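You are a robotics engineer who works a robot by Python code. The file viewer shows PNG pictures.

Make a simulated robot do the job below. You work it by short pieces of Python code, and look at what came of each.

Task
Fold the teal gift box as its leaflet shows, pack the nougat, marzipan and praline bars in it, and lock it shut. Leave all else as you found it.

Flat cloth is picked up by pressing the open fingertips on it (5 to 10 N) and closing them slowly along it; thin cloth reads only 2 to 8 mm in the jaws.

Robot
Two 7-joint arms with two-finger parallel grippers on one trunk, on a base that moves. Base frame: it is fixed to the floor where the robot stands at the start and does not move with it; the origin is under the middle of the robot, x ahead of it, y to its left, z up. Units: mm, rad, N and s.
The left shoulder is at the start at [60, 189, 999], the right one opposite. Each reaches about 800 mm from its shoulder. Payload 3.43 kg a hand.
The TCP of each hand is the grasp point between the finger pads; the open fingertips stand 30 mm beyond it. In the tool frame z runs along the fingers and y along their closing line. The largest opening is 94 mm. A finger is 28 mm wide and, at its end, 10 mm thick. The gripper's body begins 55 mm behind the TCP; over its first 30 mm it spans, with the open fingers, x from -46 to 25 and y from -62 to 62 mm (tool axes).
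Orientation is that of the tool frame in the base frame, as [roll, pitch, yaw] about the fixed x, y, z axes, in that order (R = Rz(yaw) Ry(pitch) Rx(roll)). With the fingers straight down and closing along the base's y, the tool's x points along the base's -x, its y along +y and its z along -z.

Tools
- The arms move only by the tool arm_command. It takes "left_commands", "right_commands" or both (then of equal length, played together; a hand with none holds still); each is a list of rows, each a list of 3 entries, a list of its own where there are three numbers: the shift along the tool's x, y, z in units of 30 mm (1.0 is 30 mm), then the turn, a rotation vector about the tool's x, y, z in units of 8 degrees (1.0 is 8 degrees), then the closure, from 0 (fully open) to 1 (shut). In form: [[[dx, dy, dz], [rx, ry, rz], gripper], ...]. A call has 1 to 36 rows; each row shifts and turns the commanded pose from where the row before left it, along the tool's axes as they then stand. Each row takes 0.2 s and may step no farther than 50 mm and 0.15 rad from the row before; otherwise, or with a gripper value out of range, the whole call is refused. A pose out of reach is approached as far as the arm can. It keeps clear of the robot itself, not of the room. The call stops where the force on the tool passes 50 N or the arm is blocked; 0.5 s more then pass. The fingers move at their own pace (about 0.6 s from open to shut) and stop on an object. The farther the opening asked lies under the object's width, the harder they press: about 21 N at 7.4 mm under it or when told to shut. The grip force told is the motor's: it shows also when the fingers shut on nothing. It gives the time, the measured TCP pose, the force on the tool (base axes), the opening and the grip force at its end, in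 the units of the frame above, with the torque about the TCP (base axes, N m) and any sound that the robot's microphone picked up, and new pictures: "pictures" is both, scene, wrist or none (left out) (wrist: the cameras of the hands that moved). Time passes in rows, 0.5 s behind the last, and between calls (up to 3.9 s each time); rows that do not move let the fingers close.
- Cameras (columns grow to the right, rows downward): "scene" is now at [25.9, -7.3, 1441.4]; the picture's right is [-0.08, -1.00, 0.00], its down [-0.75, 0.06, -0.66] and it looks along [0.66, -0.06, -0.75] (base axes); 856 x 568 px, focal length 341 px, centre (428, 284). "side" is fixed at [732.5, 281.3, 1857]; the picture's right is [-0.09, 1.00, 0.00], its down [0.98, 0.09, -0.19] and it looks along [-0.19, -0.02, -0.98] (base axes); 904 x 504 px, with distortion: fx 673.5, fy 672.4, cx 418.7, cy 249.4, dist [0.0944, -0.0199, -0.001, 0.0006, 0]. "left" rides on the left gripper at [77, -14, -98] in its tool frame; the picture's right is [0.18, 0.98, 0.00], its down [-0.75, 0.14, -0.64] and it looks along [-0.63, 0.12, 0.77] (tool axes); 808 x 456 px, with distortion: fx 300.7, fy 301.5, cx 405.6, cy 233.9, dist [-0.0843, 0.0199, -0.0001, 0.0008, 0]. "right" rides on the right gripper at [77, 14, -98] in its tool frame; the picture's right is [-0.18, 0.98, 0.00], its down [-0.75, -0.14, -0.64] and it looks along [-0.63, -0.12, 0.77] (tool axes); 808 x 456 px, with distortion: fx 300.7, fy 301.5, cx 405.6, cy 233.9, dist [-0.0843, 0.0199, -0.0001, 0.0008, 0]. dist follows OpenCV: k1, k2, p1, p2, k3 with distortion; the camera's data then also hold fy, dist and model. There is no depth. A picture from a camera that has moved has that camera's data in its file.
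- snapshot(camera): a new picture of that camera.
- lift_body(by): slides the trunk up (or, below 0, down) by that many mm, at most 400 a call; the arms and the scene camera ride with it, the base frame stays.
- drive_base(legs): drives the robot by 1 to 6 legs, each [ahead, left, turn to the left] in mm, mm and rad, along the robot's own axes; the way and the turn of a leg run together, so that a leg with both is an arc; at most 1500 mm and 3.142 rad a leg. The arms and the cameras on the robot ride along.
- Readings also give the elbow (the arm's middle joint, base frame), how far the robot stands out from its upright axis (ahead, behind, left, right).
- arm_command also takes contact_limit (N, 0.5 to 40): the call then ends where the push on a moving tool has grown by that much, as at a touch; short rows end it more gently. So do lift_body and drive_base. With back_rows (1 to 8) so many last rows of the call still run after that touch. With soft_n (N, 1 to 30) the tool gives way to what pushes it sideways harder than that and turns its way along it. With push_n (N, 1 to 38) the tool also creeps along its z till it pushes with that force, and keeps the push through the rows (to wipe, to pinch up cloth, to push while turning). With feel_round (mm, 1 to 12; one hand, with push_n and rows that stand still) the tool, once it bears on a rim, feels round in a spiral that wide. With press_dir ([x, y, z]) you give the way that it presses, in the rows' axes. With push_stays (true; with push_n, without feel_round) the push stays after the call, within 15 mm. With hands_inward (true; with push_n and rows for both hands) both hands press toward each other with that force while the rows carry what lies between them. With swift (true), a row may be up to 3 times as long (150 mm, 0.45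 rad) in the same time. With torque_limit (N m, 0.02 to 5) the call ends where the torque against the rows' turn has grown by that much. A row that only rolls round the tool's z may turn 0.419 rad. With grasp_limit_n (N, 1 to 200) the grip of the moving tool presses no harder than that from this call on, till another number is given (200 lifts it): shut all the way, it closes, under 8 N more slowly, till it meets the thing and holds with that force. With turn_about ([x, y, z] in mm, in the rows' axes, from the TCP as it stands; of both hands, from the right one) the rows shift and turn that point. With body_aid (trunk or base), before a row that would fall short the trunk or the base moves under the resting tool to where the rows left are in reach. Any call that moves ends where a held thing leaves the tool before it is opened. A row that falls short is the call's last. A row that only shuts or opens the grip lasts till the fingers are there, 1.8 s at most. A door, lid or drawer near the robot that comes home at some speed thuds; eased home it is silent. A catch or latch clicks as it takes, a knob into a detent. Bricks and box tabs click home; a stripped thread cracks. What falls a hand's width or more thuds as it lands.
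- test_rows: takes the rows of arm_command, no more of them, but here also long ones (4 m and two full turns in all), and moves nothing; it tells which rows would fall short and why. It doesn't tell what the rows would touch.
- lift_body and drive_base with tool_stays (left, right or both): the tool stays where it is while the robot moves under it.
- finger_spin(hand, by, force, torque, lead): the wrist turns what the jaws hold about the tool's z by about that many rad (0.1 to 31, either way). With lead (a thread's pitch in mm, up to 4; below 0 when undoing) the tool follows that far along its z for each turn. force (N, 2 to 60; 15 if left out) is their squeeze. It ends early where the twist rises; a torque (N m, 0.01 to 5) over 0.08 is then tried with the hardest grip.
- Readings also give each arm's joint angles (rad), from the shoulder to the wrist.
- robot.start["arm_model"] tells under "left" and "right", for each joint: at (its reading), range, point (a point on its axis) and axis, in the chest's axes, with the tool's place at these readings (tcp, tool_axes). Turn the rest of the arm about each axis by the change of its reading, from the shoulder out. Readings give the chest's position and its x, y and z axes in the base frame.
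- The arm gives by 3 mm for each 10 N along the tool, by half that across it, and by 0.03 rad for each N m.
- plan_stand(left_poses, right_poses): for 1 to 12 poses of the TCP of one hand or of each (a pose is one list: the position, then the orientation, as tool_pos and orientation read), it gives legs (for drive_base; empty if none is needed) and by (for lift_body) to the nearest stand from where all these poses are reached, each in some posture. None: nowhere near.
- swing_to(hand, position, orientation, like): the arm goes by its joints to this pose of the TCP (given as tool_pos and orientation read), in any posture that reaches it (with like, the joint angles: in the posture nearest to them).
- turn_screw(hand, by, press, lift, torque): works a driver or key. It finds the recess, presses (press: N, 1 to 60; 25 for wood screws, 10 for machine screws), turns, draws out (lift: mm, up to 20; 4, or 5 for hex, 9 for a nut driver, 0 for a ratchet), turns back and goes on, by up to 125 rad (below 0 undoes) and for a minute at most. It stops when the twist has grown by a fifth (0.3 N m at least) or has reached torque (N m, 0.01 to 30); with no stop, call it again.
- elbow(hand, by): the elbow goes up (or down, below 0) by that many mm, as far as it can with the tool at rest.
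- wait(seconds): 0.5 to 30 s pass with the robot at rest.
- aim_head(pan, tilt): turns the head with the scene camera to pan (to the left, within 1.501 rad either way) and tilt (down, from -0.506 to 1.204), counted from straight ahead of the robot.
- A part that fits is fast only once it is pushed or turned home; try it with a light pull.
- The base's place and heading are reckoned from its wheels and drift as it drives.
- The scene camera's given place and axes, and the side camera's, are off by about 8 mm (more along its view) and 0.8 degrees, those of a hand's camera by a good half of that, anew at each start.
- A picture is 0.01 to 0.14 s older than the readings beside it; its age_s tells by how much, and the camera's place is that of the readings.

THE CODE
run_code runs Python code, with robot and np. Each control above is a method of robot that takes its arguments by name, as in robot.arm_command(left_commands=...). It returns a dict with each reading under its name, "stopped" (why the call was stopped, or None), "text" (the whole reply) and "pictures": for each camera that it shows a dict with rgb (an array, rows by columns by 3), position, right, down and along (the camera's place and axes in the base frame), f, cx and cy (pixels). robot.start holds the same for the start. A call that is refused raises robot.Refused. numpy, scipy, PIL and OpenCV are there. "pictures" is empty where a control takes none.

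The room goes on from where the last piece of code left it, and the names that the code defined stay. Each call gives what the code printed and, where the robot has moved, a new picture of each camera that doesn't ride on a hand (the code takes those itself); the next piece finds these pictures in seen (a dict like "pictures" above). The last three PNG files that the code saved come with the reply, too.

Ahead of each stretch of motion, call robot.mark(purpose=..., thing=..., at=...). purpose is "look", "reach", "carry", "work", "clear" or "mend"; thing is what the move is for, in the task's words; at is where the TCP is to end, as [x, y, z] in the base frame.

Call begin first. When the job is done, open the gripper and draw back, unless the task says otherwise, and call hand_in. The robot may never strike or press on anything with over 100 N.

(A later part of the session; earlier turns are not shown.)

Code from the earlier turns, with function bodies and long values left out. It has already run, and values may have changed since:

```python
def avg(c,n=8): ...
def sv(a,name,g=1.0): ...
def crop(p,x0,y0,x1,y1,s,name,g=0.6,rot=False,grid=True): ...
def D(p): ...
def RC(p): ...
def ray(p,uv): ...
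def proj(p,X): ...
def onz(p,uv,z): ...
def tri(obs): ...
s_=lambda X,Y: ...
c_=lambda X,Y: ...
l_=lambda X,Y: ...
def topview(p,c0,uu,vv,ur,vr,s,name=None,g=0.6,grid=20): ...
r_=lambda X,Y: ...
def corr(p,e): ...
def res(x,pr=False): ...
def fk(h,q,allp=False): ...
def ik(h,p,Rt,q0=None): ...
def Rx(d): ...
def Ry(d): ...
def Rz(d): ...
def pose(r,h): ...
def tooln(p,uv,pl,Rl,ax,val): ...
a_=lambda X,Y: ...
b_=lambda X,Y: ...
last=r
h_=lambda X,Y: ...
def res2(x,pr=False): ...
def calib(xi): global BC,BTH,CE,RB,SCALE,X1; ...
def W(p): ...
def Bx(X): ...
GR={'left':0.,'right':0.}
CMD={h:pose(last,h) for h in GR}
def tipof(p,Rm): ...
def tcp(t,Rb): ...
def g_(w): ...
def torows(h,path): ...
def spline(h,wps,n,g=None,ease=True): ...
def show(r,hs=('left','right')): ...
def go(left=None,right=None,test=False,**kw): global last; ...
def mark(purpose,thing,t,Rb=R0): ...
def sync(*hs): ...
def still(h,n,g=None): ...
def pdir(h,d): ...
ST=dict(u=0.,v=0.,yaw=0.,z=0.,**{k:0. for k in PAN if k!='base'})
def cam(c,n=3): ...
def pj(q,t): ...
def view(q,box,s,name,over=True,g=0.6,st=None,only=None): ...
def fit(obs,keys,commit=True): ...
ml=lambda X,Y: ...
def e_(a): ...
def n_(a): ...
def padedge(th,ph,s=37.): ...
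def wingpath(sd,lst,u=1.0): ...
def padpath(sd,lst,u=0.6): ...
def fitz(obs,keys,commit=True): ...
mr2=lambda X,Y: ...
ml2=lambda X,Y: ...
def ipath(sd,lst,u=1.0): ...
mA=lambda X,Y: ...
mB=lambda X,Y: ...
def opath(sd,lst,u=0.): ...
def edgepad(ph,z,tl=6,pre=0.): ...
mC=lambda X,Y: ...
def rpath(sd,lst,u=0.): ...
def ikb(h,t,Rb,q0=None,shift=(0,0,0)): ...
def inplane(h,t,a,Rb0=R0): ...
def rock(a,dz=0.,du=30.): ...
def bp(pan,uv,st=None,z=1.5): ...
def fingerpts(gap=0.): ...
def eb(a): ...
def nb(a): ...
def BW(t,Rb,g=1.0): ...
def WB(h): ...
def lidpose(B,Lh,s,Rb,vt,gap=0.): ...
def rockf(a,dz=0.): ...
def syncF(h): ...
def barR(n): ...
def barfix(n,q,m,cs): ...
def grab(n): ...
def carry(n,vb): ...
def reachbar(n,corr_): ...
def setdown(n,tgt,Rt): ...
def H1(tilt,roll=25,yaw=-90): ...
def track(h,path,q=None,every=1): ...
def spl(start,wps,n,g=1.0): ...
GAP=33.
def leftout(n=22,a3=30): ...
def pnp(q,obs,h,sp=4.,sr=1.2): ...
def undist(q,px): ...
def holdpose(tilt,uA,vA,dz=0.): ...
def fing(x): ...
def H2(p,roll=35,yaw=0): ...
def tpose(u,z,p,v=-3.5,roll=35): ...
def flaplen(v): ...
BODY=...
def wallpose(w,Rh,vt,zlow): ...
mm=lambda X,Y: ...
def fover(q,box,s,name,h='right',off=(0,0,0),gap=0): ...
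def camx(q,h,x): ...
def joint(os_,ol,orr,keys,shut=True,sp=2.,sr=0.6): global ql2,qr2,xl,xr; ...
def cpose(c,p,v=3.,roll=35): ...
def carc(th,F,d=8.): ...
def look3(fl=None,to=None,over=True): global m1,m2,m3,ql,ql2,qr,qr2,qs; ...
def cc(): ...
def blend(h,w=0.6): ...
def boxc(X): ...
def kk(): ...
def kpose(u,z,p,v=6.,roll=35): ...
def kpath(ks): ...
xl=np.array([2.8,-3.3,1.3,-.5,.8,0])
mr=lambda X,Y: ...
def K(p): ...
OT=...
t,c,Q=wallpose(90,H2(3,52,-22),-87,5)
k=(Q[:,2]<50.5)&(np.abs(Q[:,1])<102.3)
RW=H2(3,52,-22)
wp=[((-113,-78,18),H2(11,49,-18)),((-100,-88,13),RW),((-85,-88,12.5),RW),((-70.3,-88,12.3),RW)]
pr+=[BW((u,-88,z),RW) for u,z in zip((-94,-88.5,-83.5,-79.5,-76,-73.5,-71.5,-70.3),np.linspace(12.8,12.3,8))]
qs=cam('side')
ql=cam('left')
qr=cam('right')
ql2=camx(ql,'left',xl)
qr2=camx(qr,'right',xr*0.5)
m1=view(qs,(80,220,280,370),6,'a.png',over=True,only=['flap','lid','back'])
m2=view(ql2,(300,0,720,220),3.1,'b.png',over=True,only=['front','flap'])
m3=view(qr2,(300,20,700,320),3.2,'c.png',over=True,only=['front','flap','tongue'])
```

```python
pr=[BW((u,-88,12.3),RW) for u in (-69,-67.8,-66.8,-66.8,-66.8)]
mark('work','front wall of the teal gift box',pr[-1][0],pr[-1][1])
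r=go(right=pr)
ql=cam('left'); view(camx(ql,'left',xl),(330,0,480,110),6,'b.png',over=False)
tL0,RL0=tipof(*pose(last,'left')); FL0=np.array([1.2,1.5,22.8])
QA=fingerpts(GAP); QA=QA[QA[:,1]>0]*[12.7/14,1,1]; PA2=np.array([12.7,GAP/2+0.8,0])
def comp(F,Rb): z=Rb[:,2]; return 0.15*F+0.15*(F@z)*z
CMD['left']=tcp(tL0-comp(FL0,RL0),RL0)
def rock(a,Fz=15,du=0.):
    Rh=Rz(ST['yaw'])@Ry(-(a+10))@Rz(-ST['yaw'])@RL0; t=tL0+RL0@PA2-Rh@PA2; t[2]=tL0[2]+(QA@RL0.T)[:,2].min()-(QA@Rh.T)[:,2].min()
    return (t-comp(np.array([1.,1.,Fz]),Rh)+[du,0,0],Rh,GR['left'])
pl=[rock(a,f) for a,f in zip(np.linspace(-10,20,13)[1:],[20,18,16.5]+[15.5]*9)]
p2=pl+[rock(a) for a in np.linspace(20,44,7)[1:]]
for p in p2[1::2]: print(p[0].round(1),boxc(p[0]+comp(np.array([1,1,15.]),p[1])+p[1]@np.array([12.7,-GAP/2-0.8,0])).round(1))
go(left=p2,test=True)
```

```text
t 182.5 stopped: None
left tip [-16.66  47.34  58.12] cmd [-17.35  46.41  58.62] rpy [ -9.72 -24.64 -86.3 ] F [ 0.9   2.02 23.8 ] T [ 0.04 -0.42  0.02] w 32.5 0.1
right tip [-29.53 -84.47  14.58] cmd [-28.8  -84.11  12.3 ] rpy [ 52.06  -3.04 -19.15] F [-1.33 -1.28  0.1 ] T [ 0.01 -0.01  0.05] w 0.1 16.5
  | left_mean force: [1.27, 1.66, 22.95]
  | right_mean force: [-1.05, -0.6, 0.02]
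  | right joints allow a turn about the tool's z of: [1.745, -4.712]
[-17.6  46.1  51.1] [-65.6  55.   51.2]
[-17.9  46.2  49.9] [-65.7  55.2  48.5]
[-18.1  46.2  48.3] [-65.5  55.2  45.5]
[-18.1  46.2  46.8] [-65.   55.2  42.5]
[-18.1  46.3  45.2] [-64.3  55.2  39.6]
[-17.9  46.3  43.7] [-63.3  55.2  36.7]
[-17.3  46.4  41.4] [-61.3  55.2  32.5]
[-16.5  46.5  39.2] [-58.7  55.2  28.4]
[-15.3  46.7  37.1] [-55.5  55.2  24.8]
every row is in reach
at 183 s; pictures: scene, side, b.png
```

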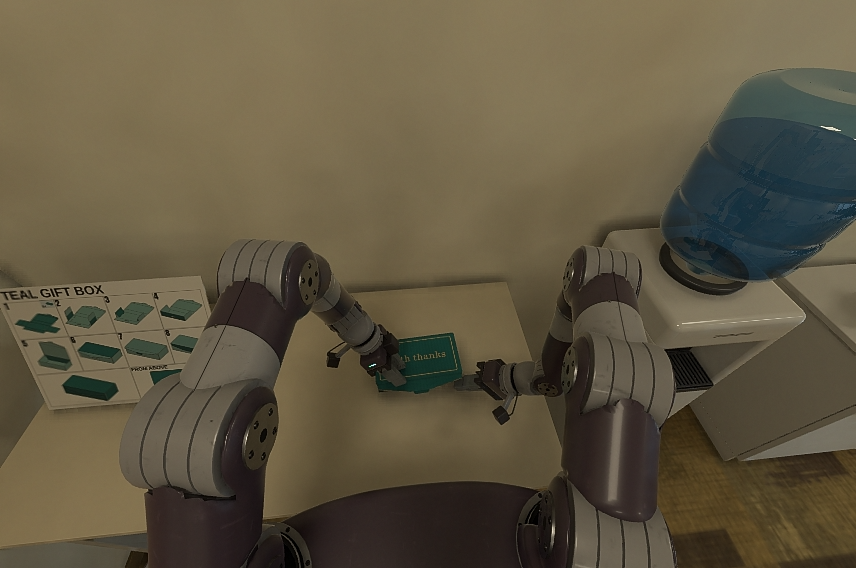

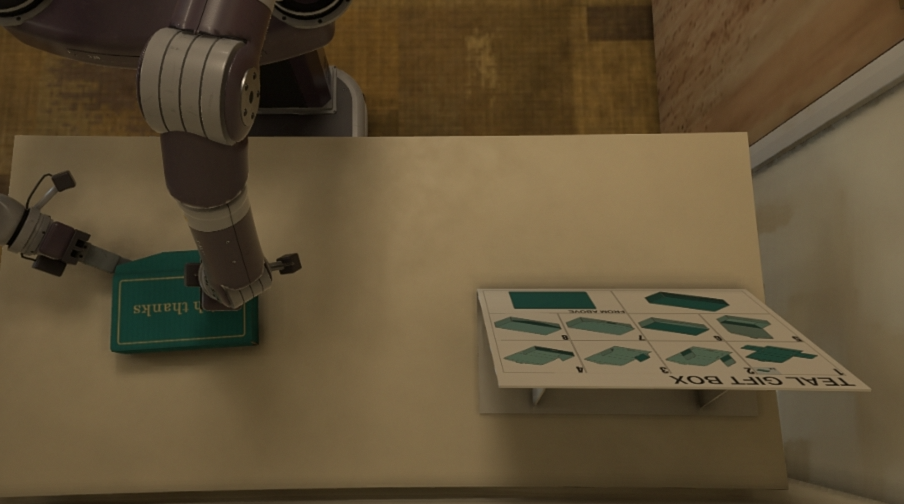

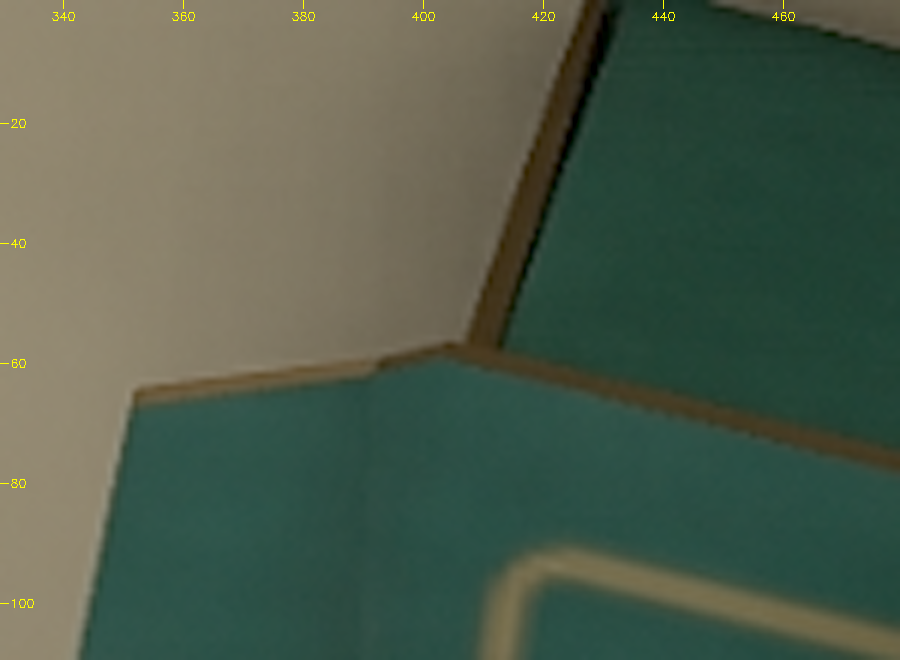

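```python
mark('work','flap of the teal gift box',pl[-1][0],pl[-1][1])
r=go(left=pl+pl[-1:]*2,grasp_limit_n=200)
def look4(**kw):
    global qs,ql,qr,ql2,qr2,m1,m2,m3
    qs=cam('side'); ql=cam('left'); qr=cam('right',5); ST.update(kw)
    ql2=camx(ql,'left',xl); qr2=camx(qr,'right',xr*0.5)
    m1=view(qs,(80,220,280,370),6,'a.png',over=True,only=['flap','lid','back'])
    m2=view(ql2,(200,0,720,320),2.5,'b.png',over=False)
    m3=view(qr2,(380,20,620,260),4,'c.png',over=False)
look4(front=90,flap=70)
```

```text
t 185.4 stopped: None
left tip [-18.34  46.72  47.29] cmd [-17.86  46.31  43.69] rpy [ 22.49 -21.94 -99.31] F [-0.39  0.14 15.8 ] T [ 0.03 -0.35  0.03] w 35.6 5.1
right tip [-29.54 -84.57  14.58] cmd [-28.8  -84.11  12.3 ] rpy [ 52.06  -3.04 -19.15] F [-1.07 -0.7   0.3 ] T [0.01 0.01 0.05] w 0.1 16.0
  | left_mean force: [-0.23, 1.03, 15.38]
  | right_mean force: [-1.4, -0.94, -0.23]
  | left joints allow a turn about the tool's z of: [3.142, -3.665]
at 185 s; pictures: scene, side, a.png, b.png, c.png
```

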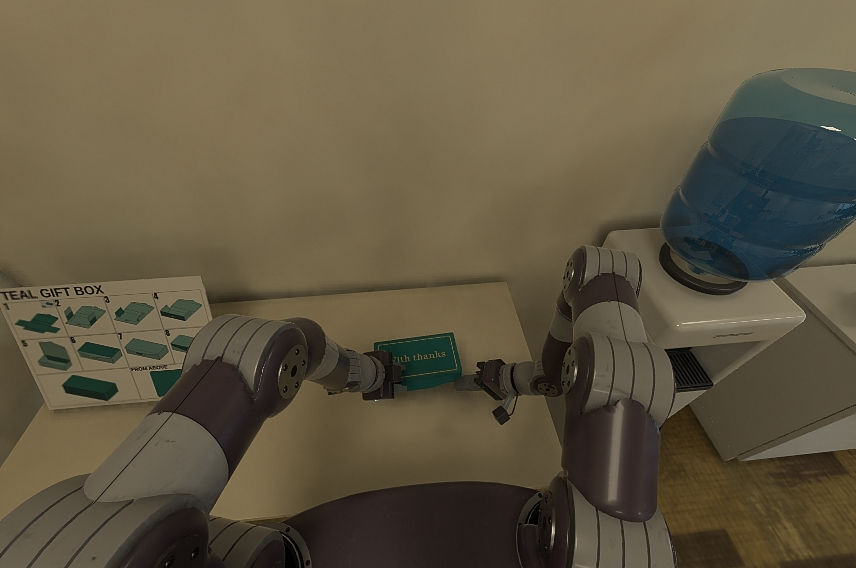

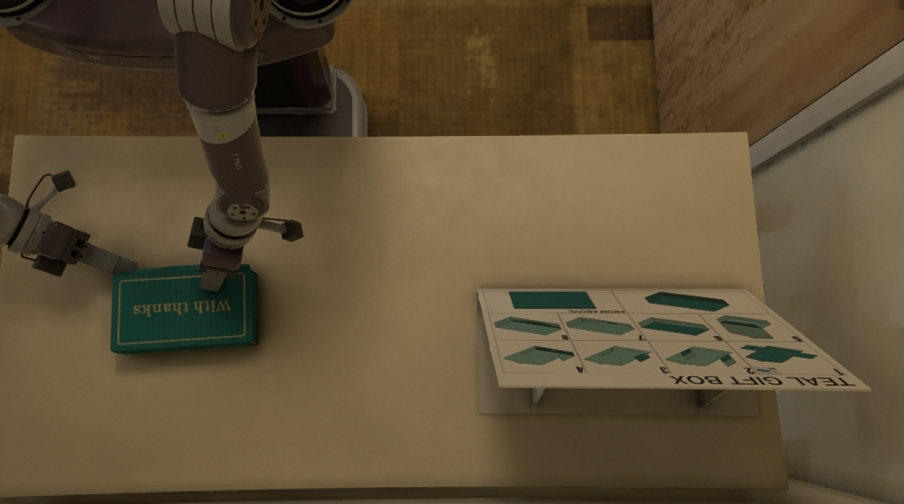

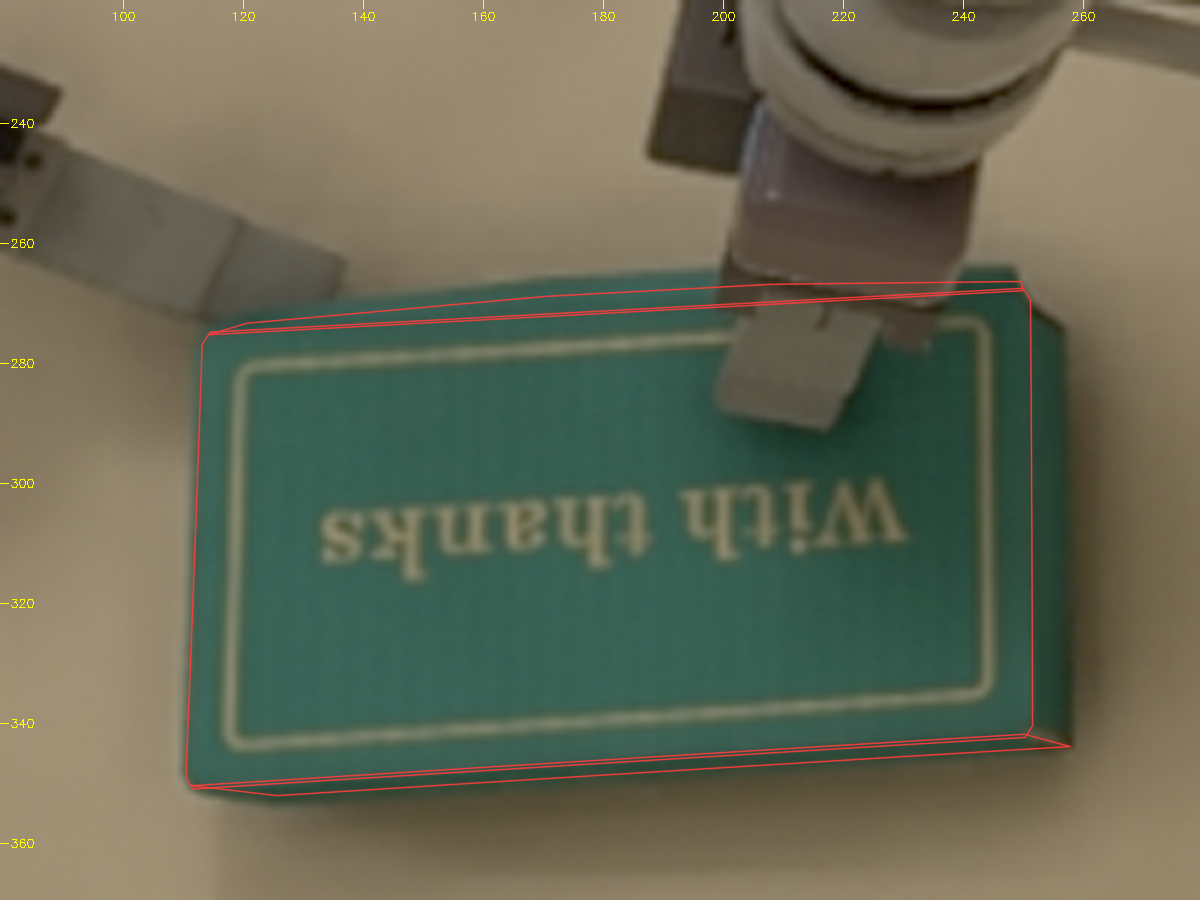

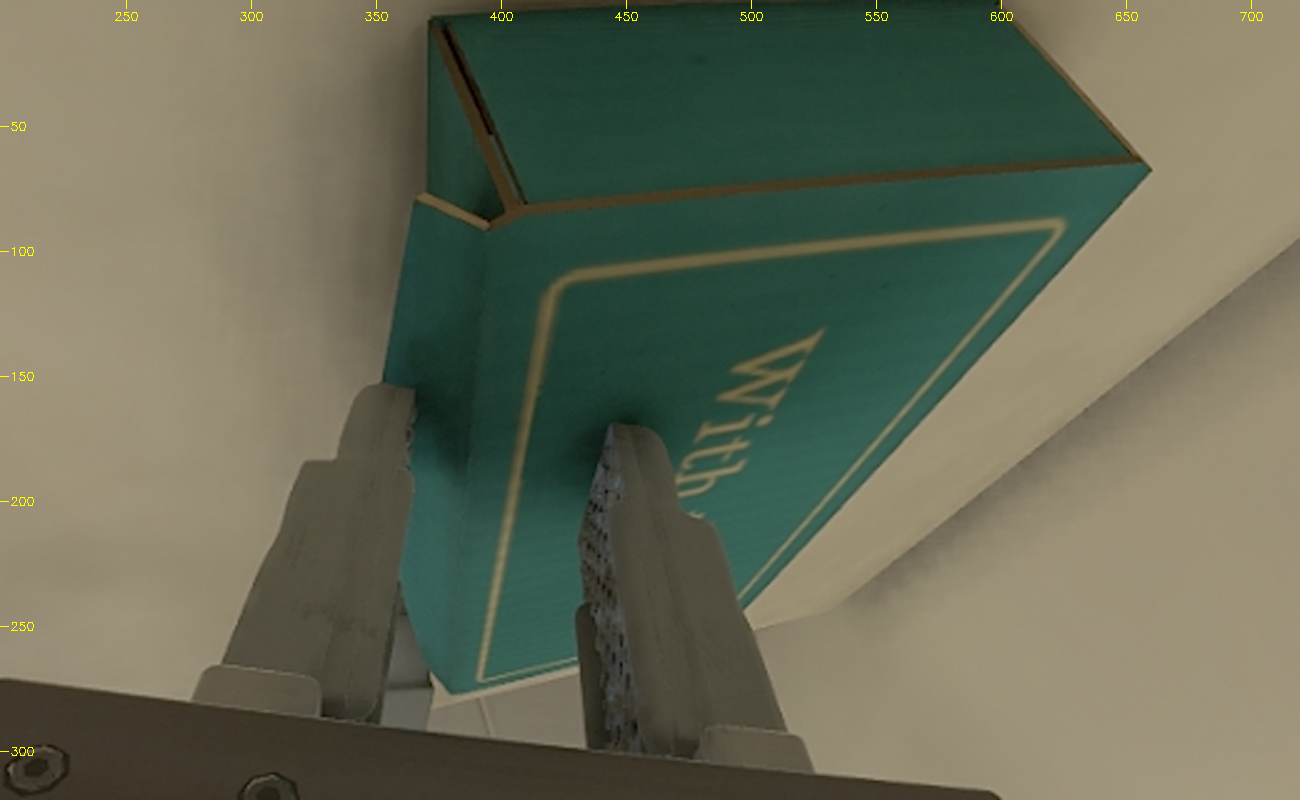

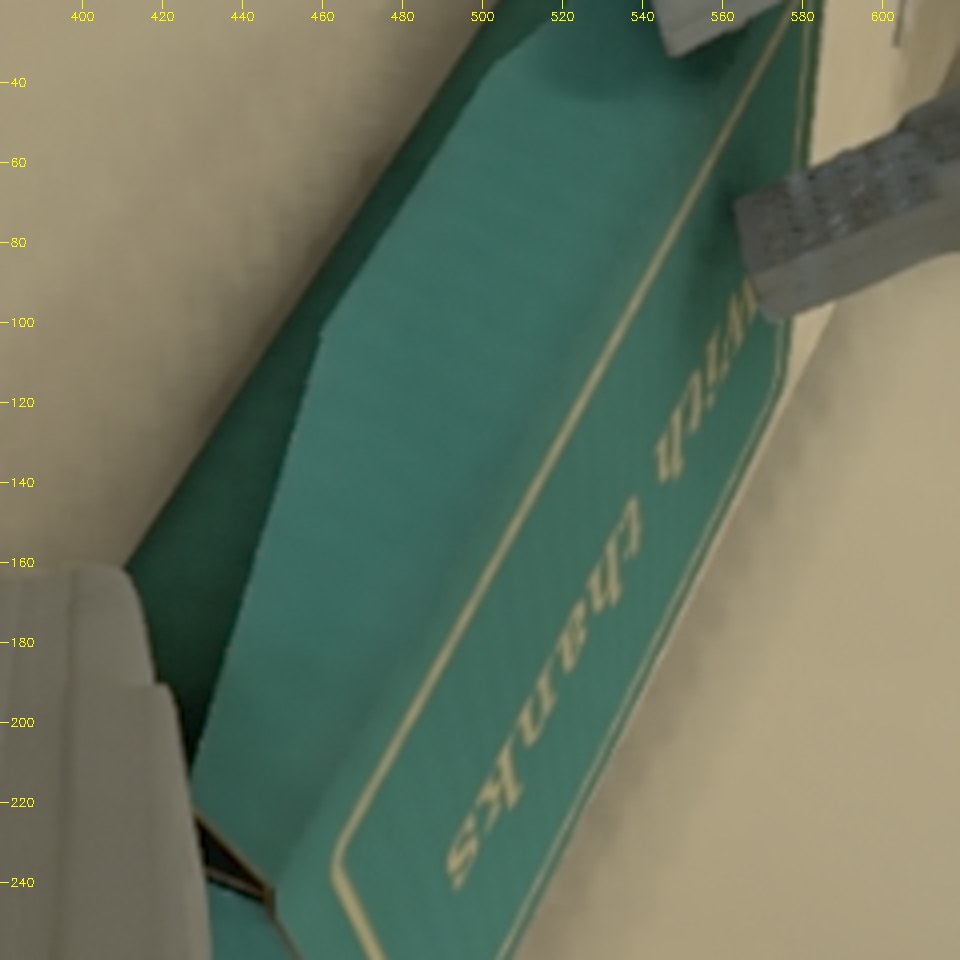

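```python
GR['left']=g_(29)
pl=[rock(a,14.5) for a in np.linspace(20,32,10)]
mark('work','flap of the teal gift box',pl[-1][0],pl[-1][1])
r=go(left=pl+pl[-1:]*2)
look4(front=90,flap=88)
```

```text
t 188.2 stopped: None
left tip [-17.54  47.52  44.25] cmd [-16.95  46.49  40.43] rpy [  34.81  -18.56 -103.43] F [-0.31  0.94 13.7 ] T [ 0.03 -0.33  0.16] w 31.9 7.1
right tip [-29.39 -84.5   14.48] cmd [-28.8  -84.11  12.3 ] rpy [ 52.06  -3.04 -19.26] F [-1.02 -0.2   0.5 ] T [-0.01 -0.03  0.01] w 0.1 16.8
  | left_mean force: [-0.01, 1.49, 14.17]
  | right_mean force: [-1.09, 0.0, 0.01]
  | left joints allow a turn about the tool's z of: [2.094, -4.014]
  | heard: click
at 188 s; pictures: scene, side, a.png, b.png, c.png
```

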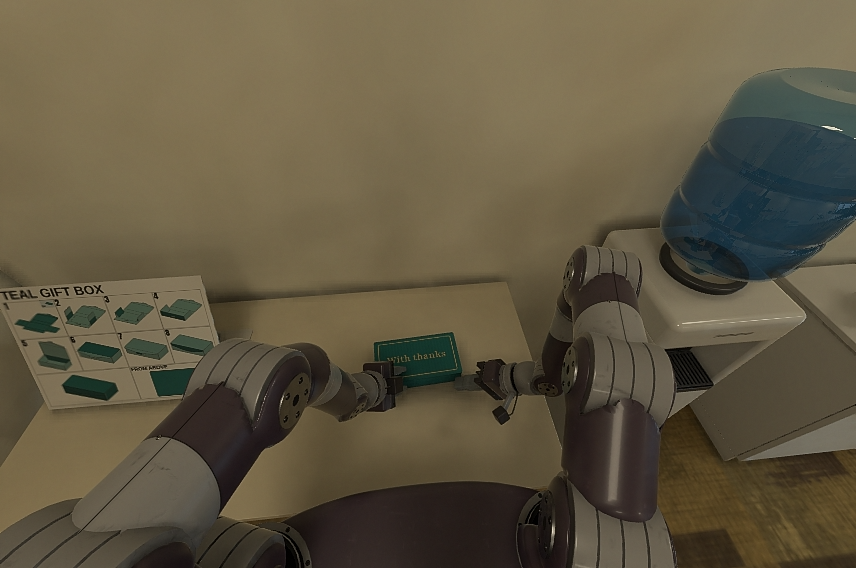

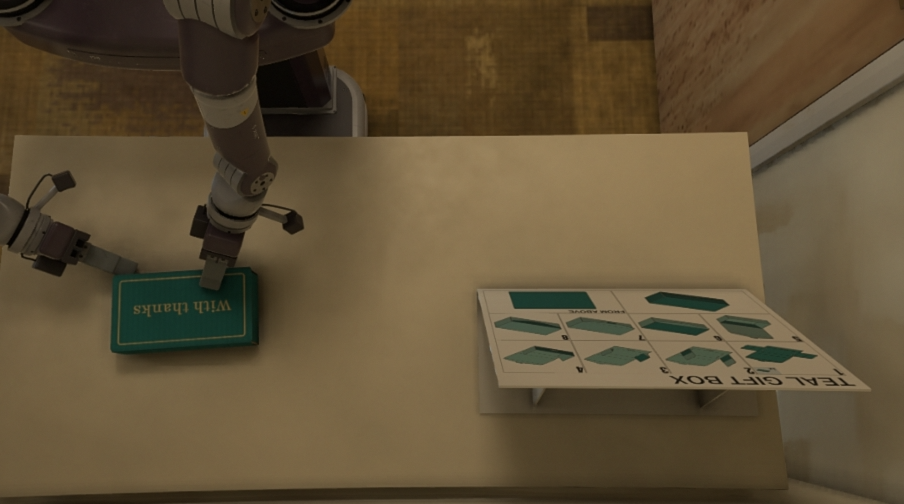

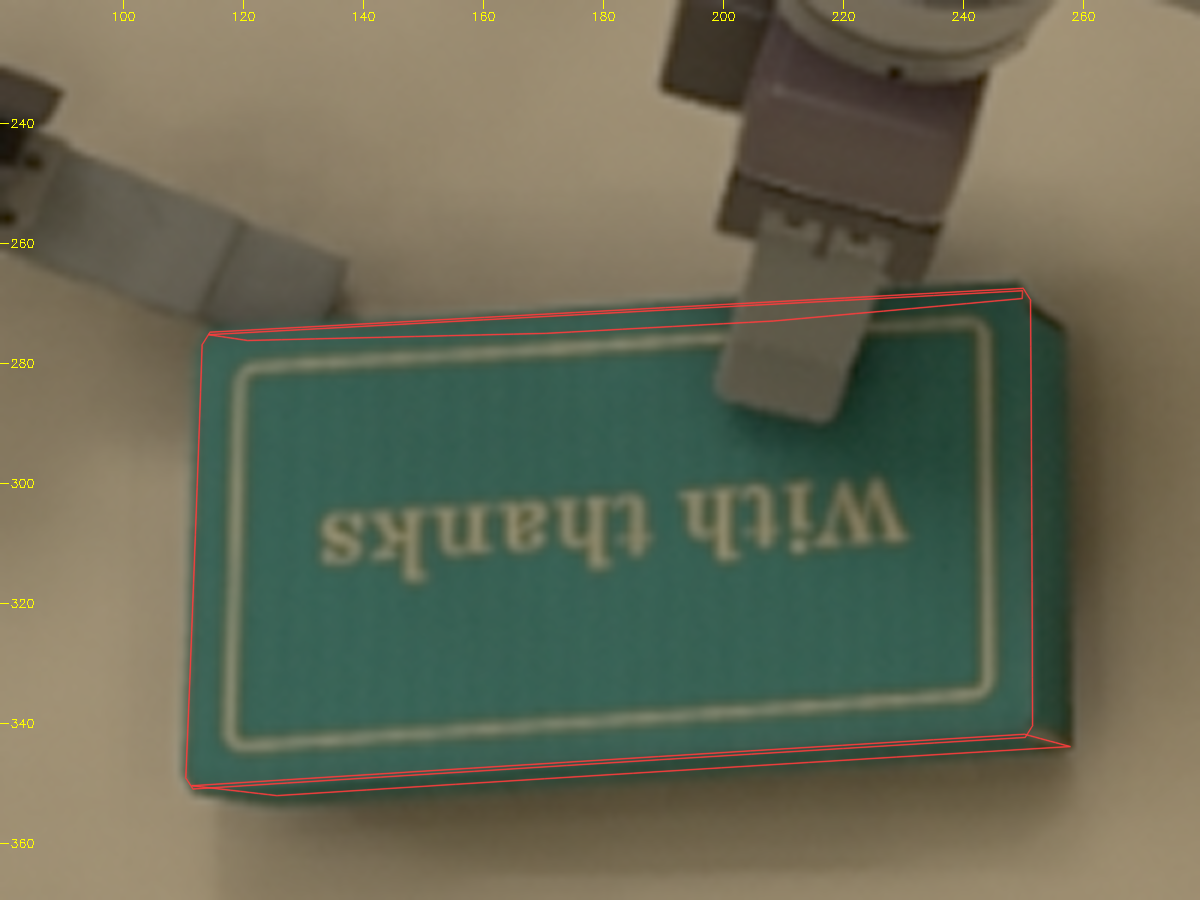

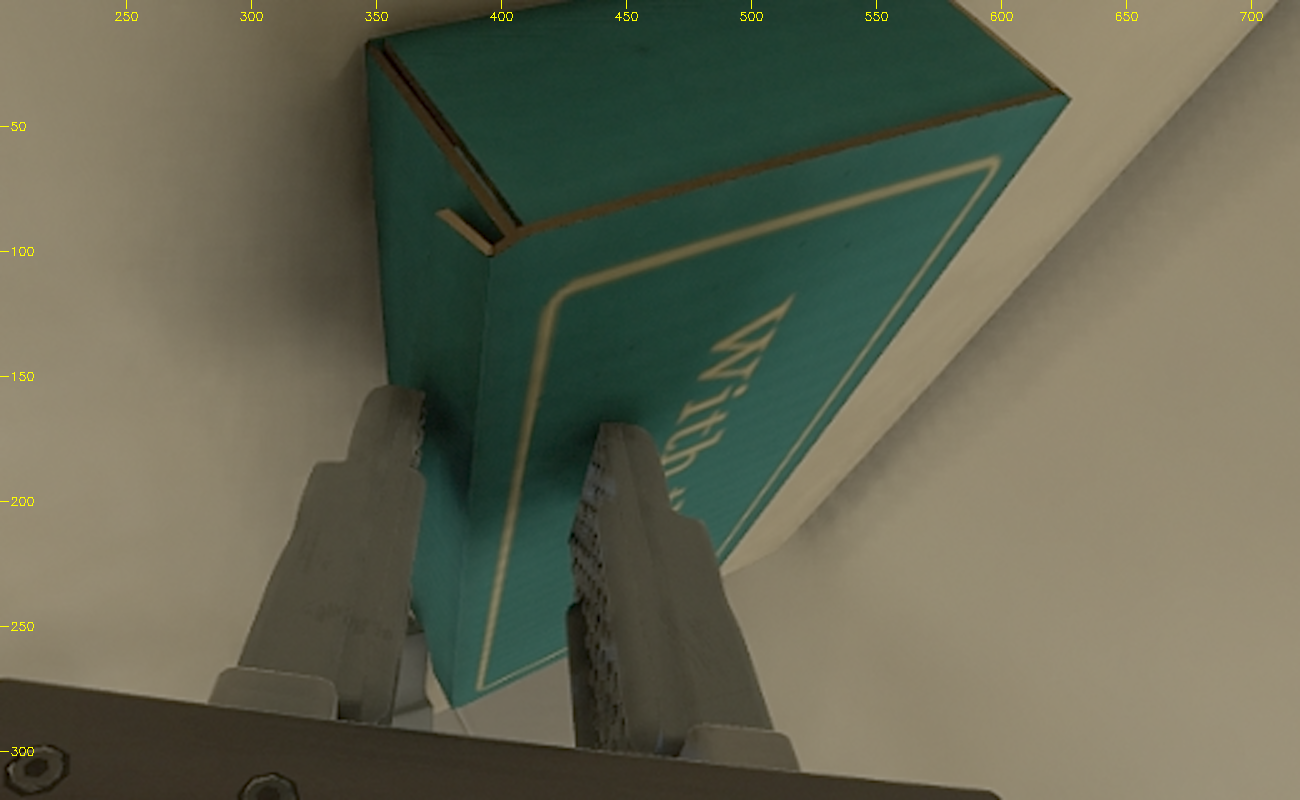

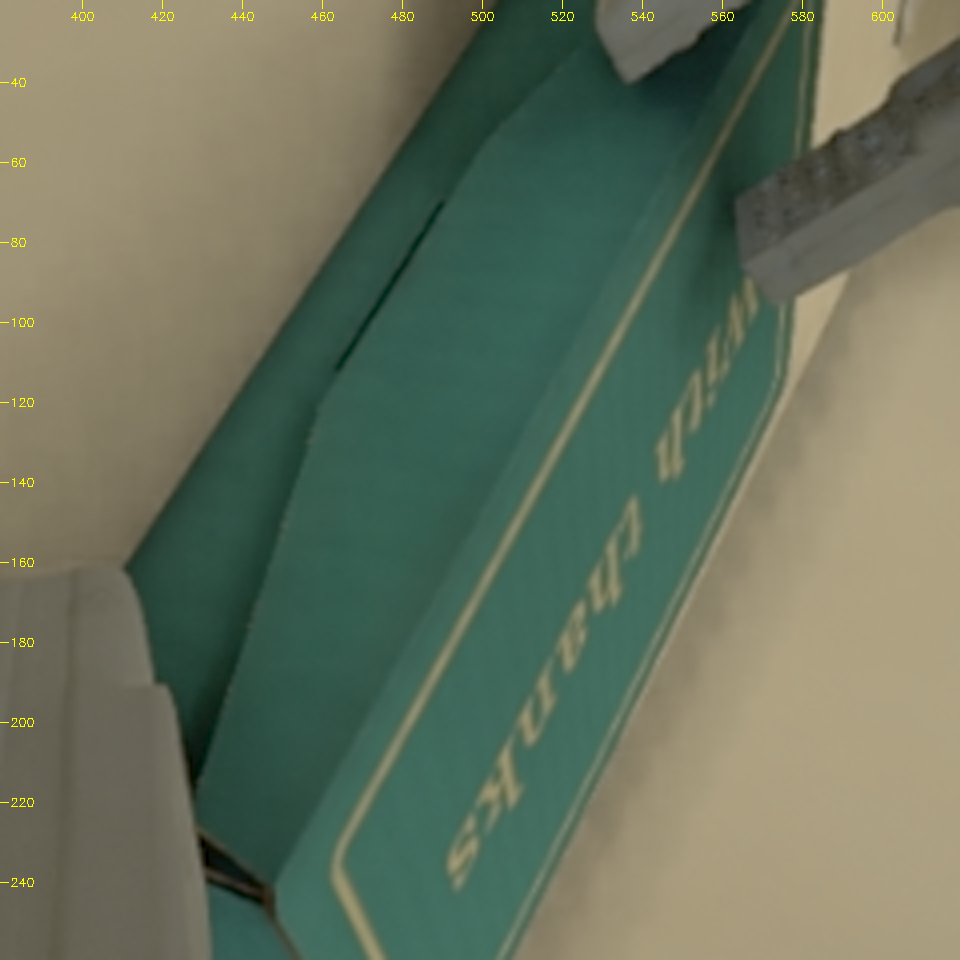

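```python
pl=[]
for i,a in enumerate((32.4,33,33.6,34.2,34.5)):
    t,Rh,_=rock(a,14); pl.append((t+Rh[:,1]*min(2.0,1.0*(i+1)),Rh,g_(29 if i<1 else 25)))
mark('work','flap of the teal gift box',pl[-1][0],pl[-1][1])
r=go(left=pl+pl[-1:]*3)
look4(front=90,flap=90)
```

```text
t 189.9 stopped: None
left tip [-16.35  46.35  44.2 ] cmd [-15.07  46.52  41.01] rpy [  37.33  -17.88 -104.18] F [-3.04 -1.31 16.3 ] T [-0.04 -0.23  0.  ] w 29.3 10.3
right tip [-29.5  -84.59  14.38] cmd [-28.8  -84.11  12.3 ] rpy [ 52.06  -3.04 -19.26] F [-0.07  0.31  0.5 ] T [ 0.    0.01 -0.02] w 0.1 16.8
  | left_mean force: [-1.75, -1.54, 16.47]
  | right_mean force: [0.59, 0.23, -0.06]
  | left joints allow a turn about the tool's z of: [2.094, -4.014]
at 190 s; pictures: scene, side, a.png, b.png, c.png
```

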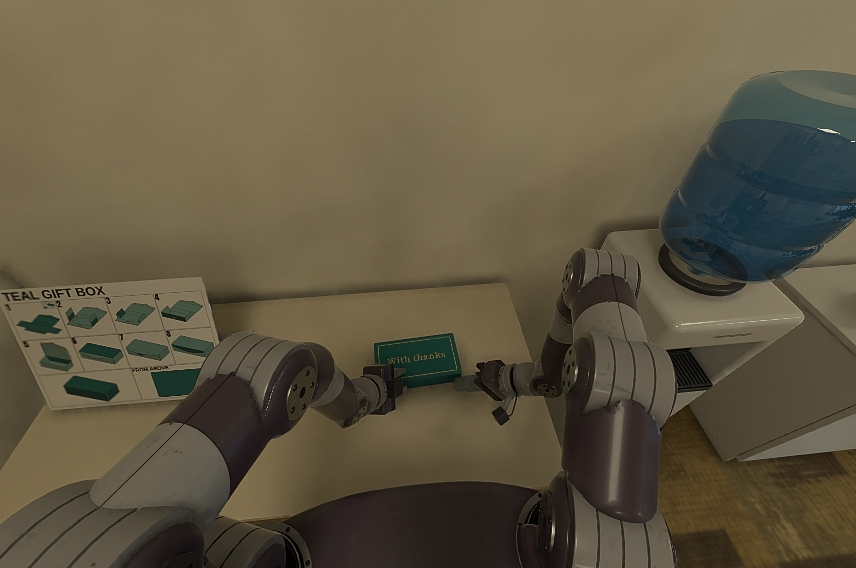

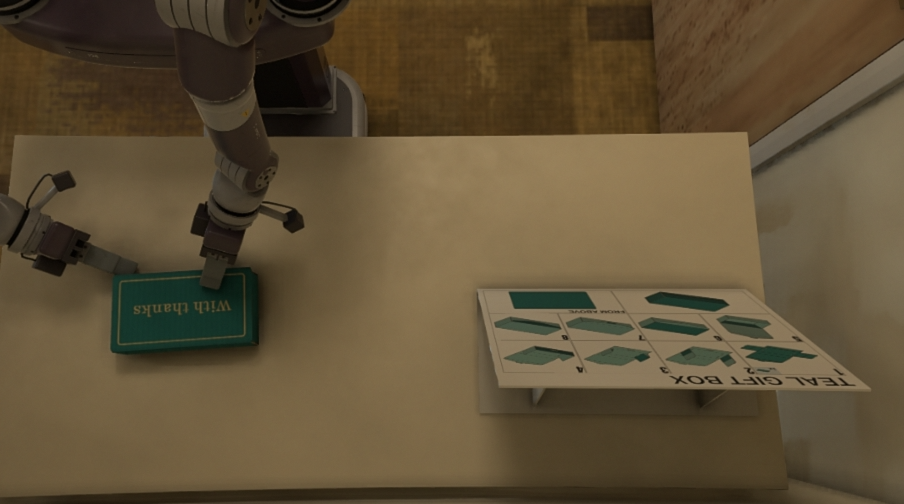

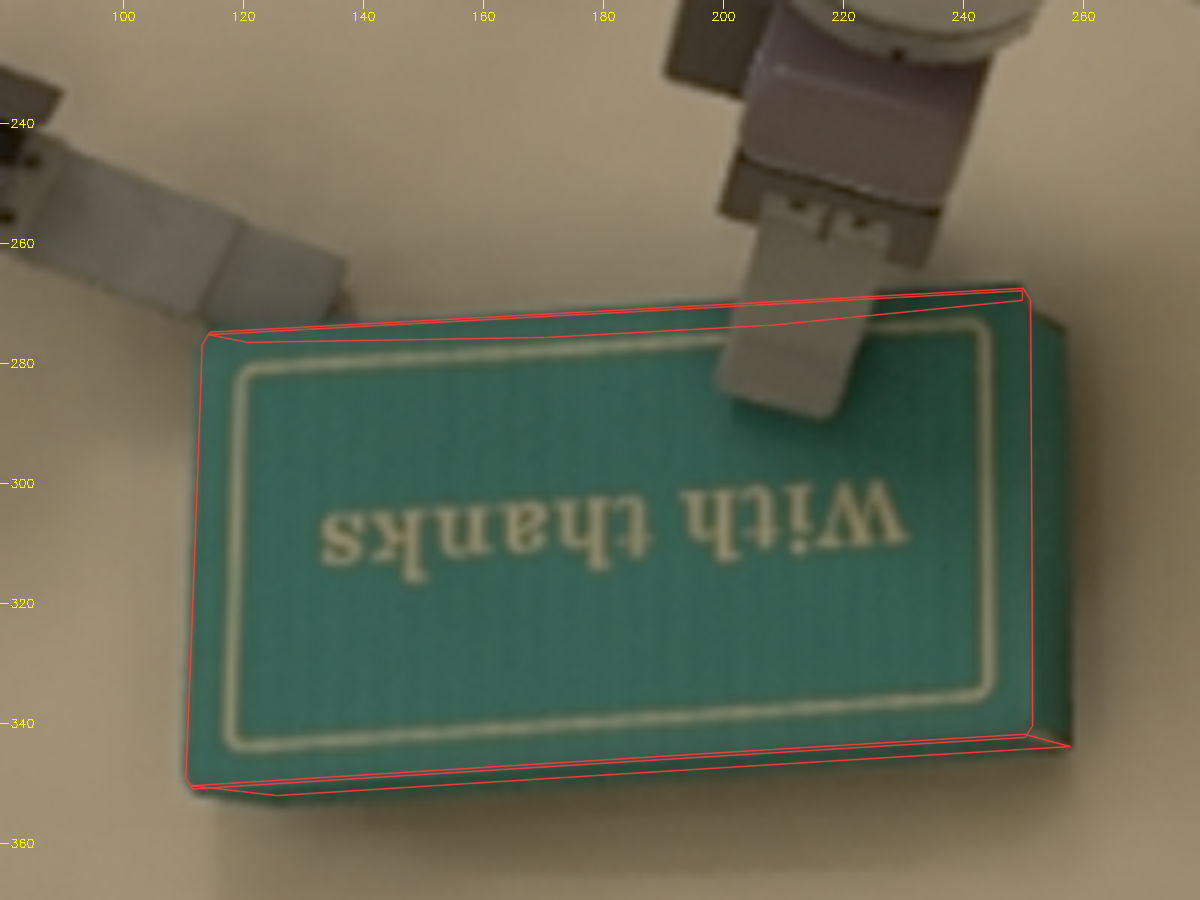

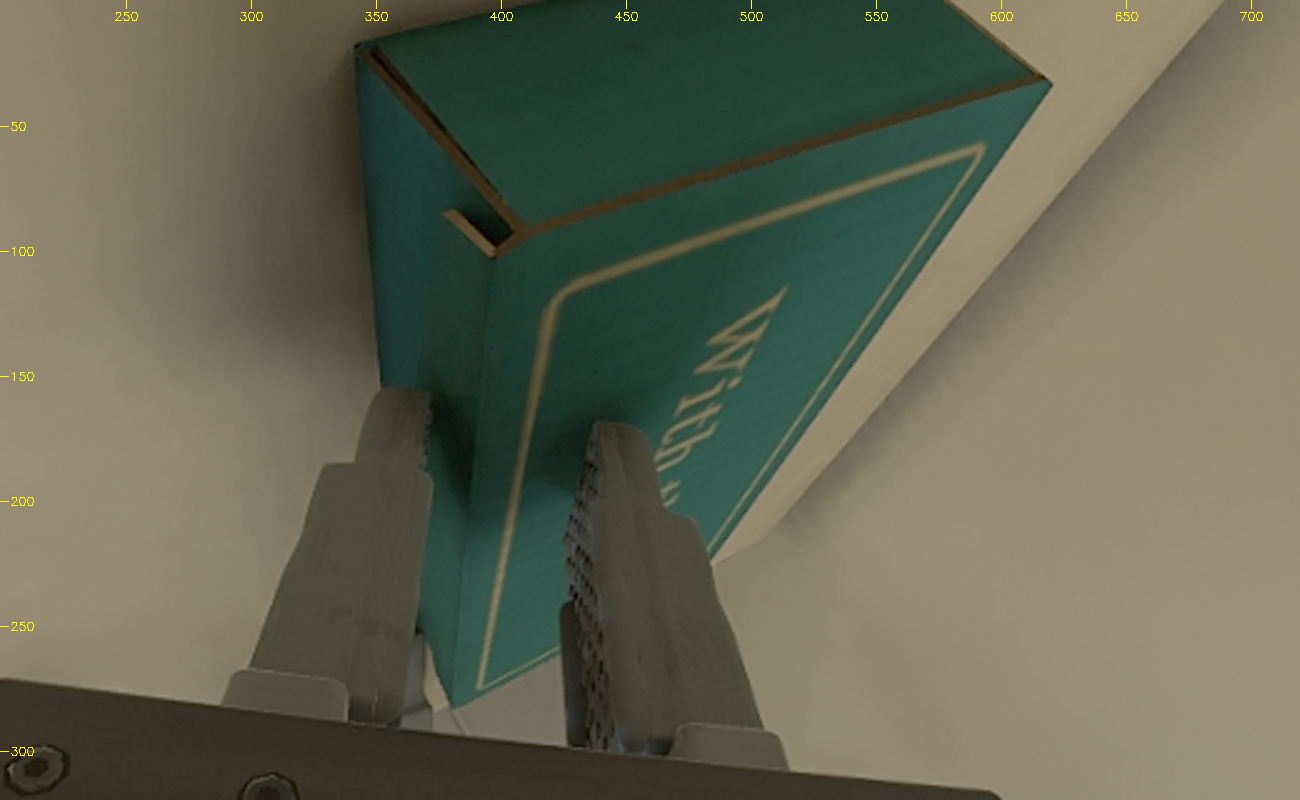

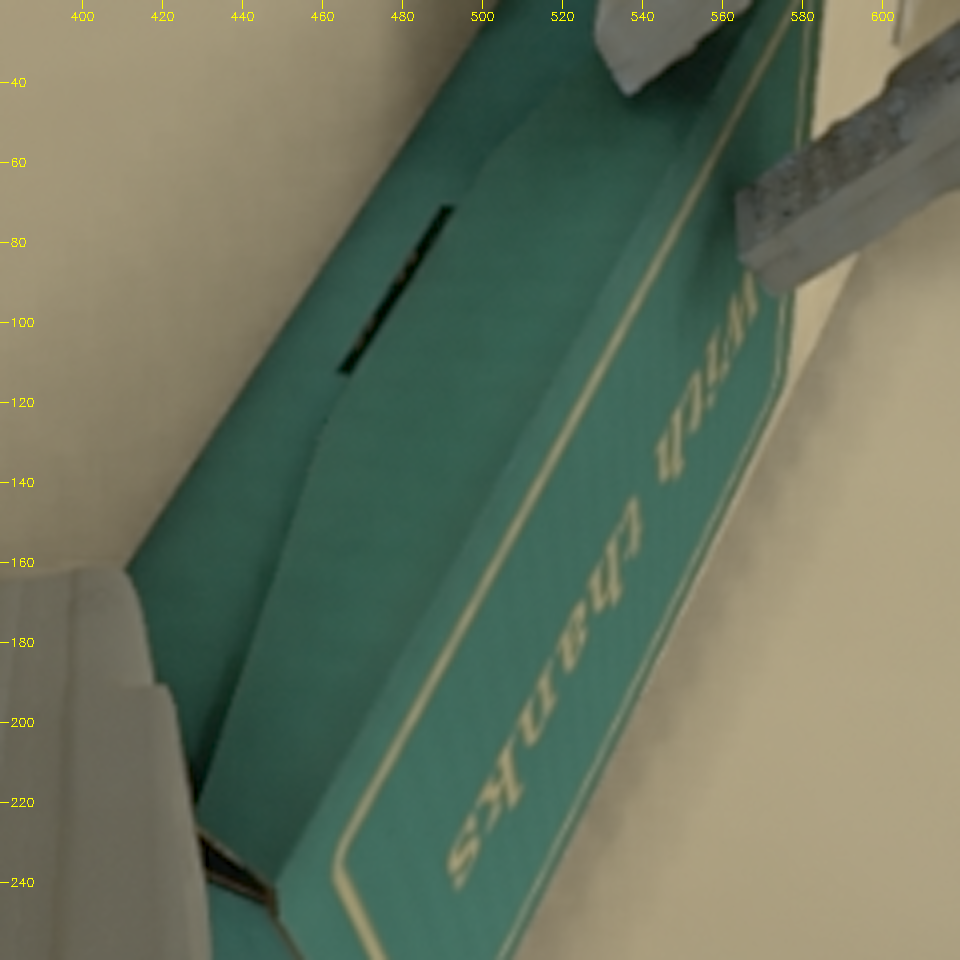

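```python
pl=[]
for i,(a,f) in enumerate(((33.5,11),(32,8),(30.5,6),(29,4))):
    t,Rh,_=rock(a,f); pl.append((t+Rh[:,1]*(0.5,-1,-1.5,-1.5)[i],Rh,g_(30 if i<1 else 36)))
mark('clear','flap of the teal gift box',pl[-1][0],pl[-1][1])
r=go(left=pl)
look4()
```

```text
t 191.0 stopped: None
left tip [-20.29  48.04  44.3 ] cmd [-19.12  46.96  43.11] rpy [  32.23  -19.65 -102.74] F [ 3.51 -0.05  9.6 ] T [-0.02 -0.37 -0.02] w 38.2 3.5
right tip [-29.16 -84.22  13.68] cmd [-28.8  -84.11  12.3 ] rpy [ 52.06  -3.04 -19.26] F [ 0.22 -0.83  0.8 ] T [-0.   -0.01  0.  ] w 0.1 16.4
  | left joints allow a turn about the tool's z of: [2.269, -4.014]
at 191 s; pictures: scene, side, a.png, b.png, c.png
```

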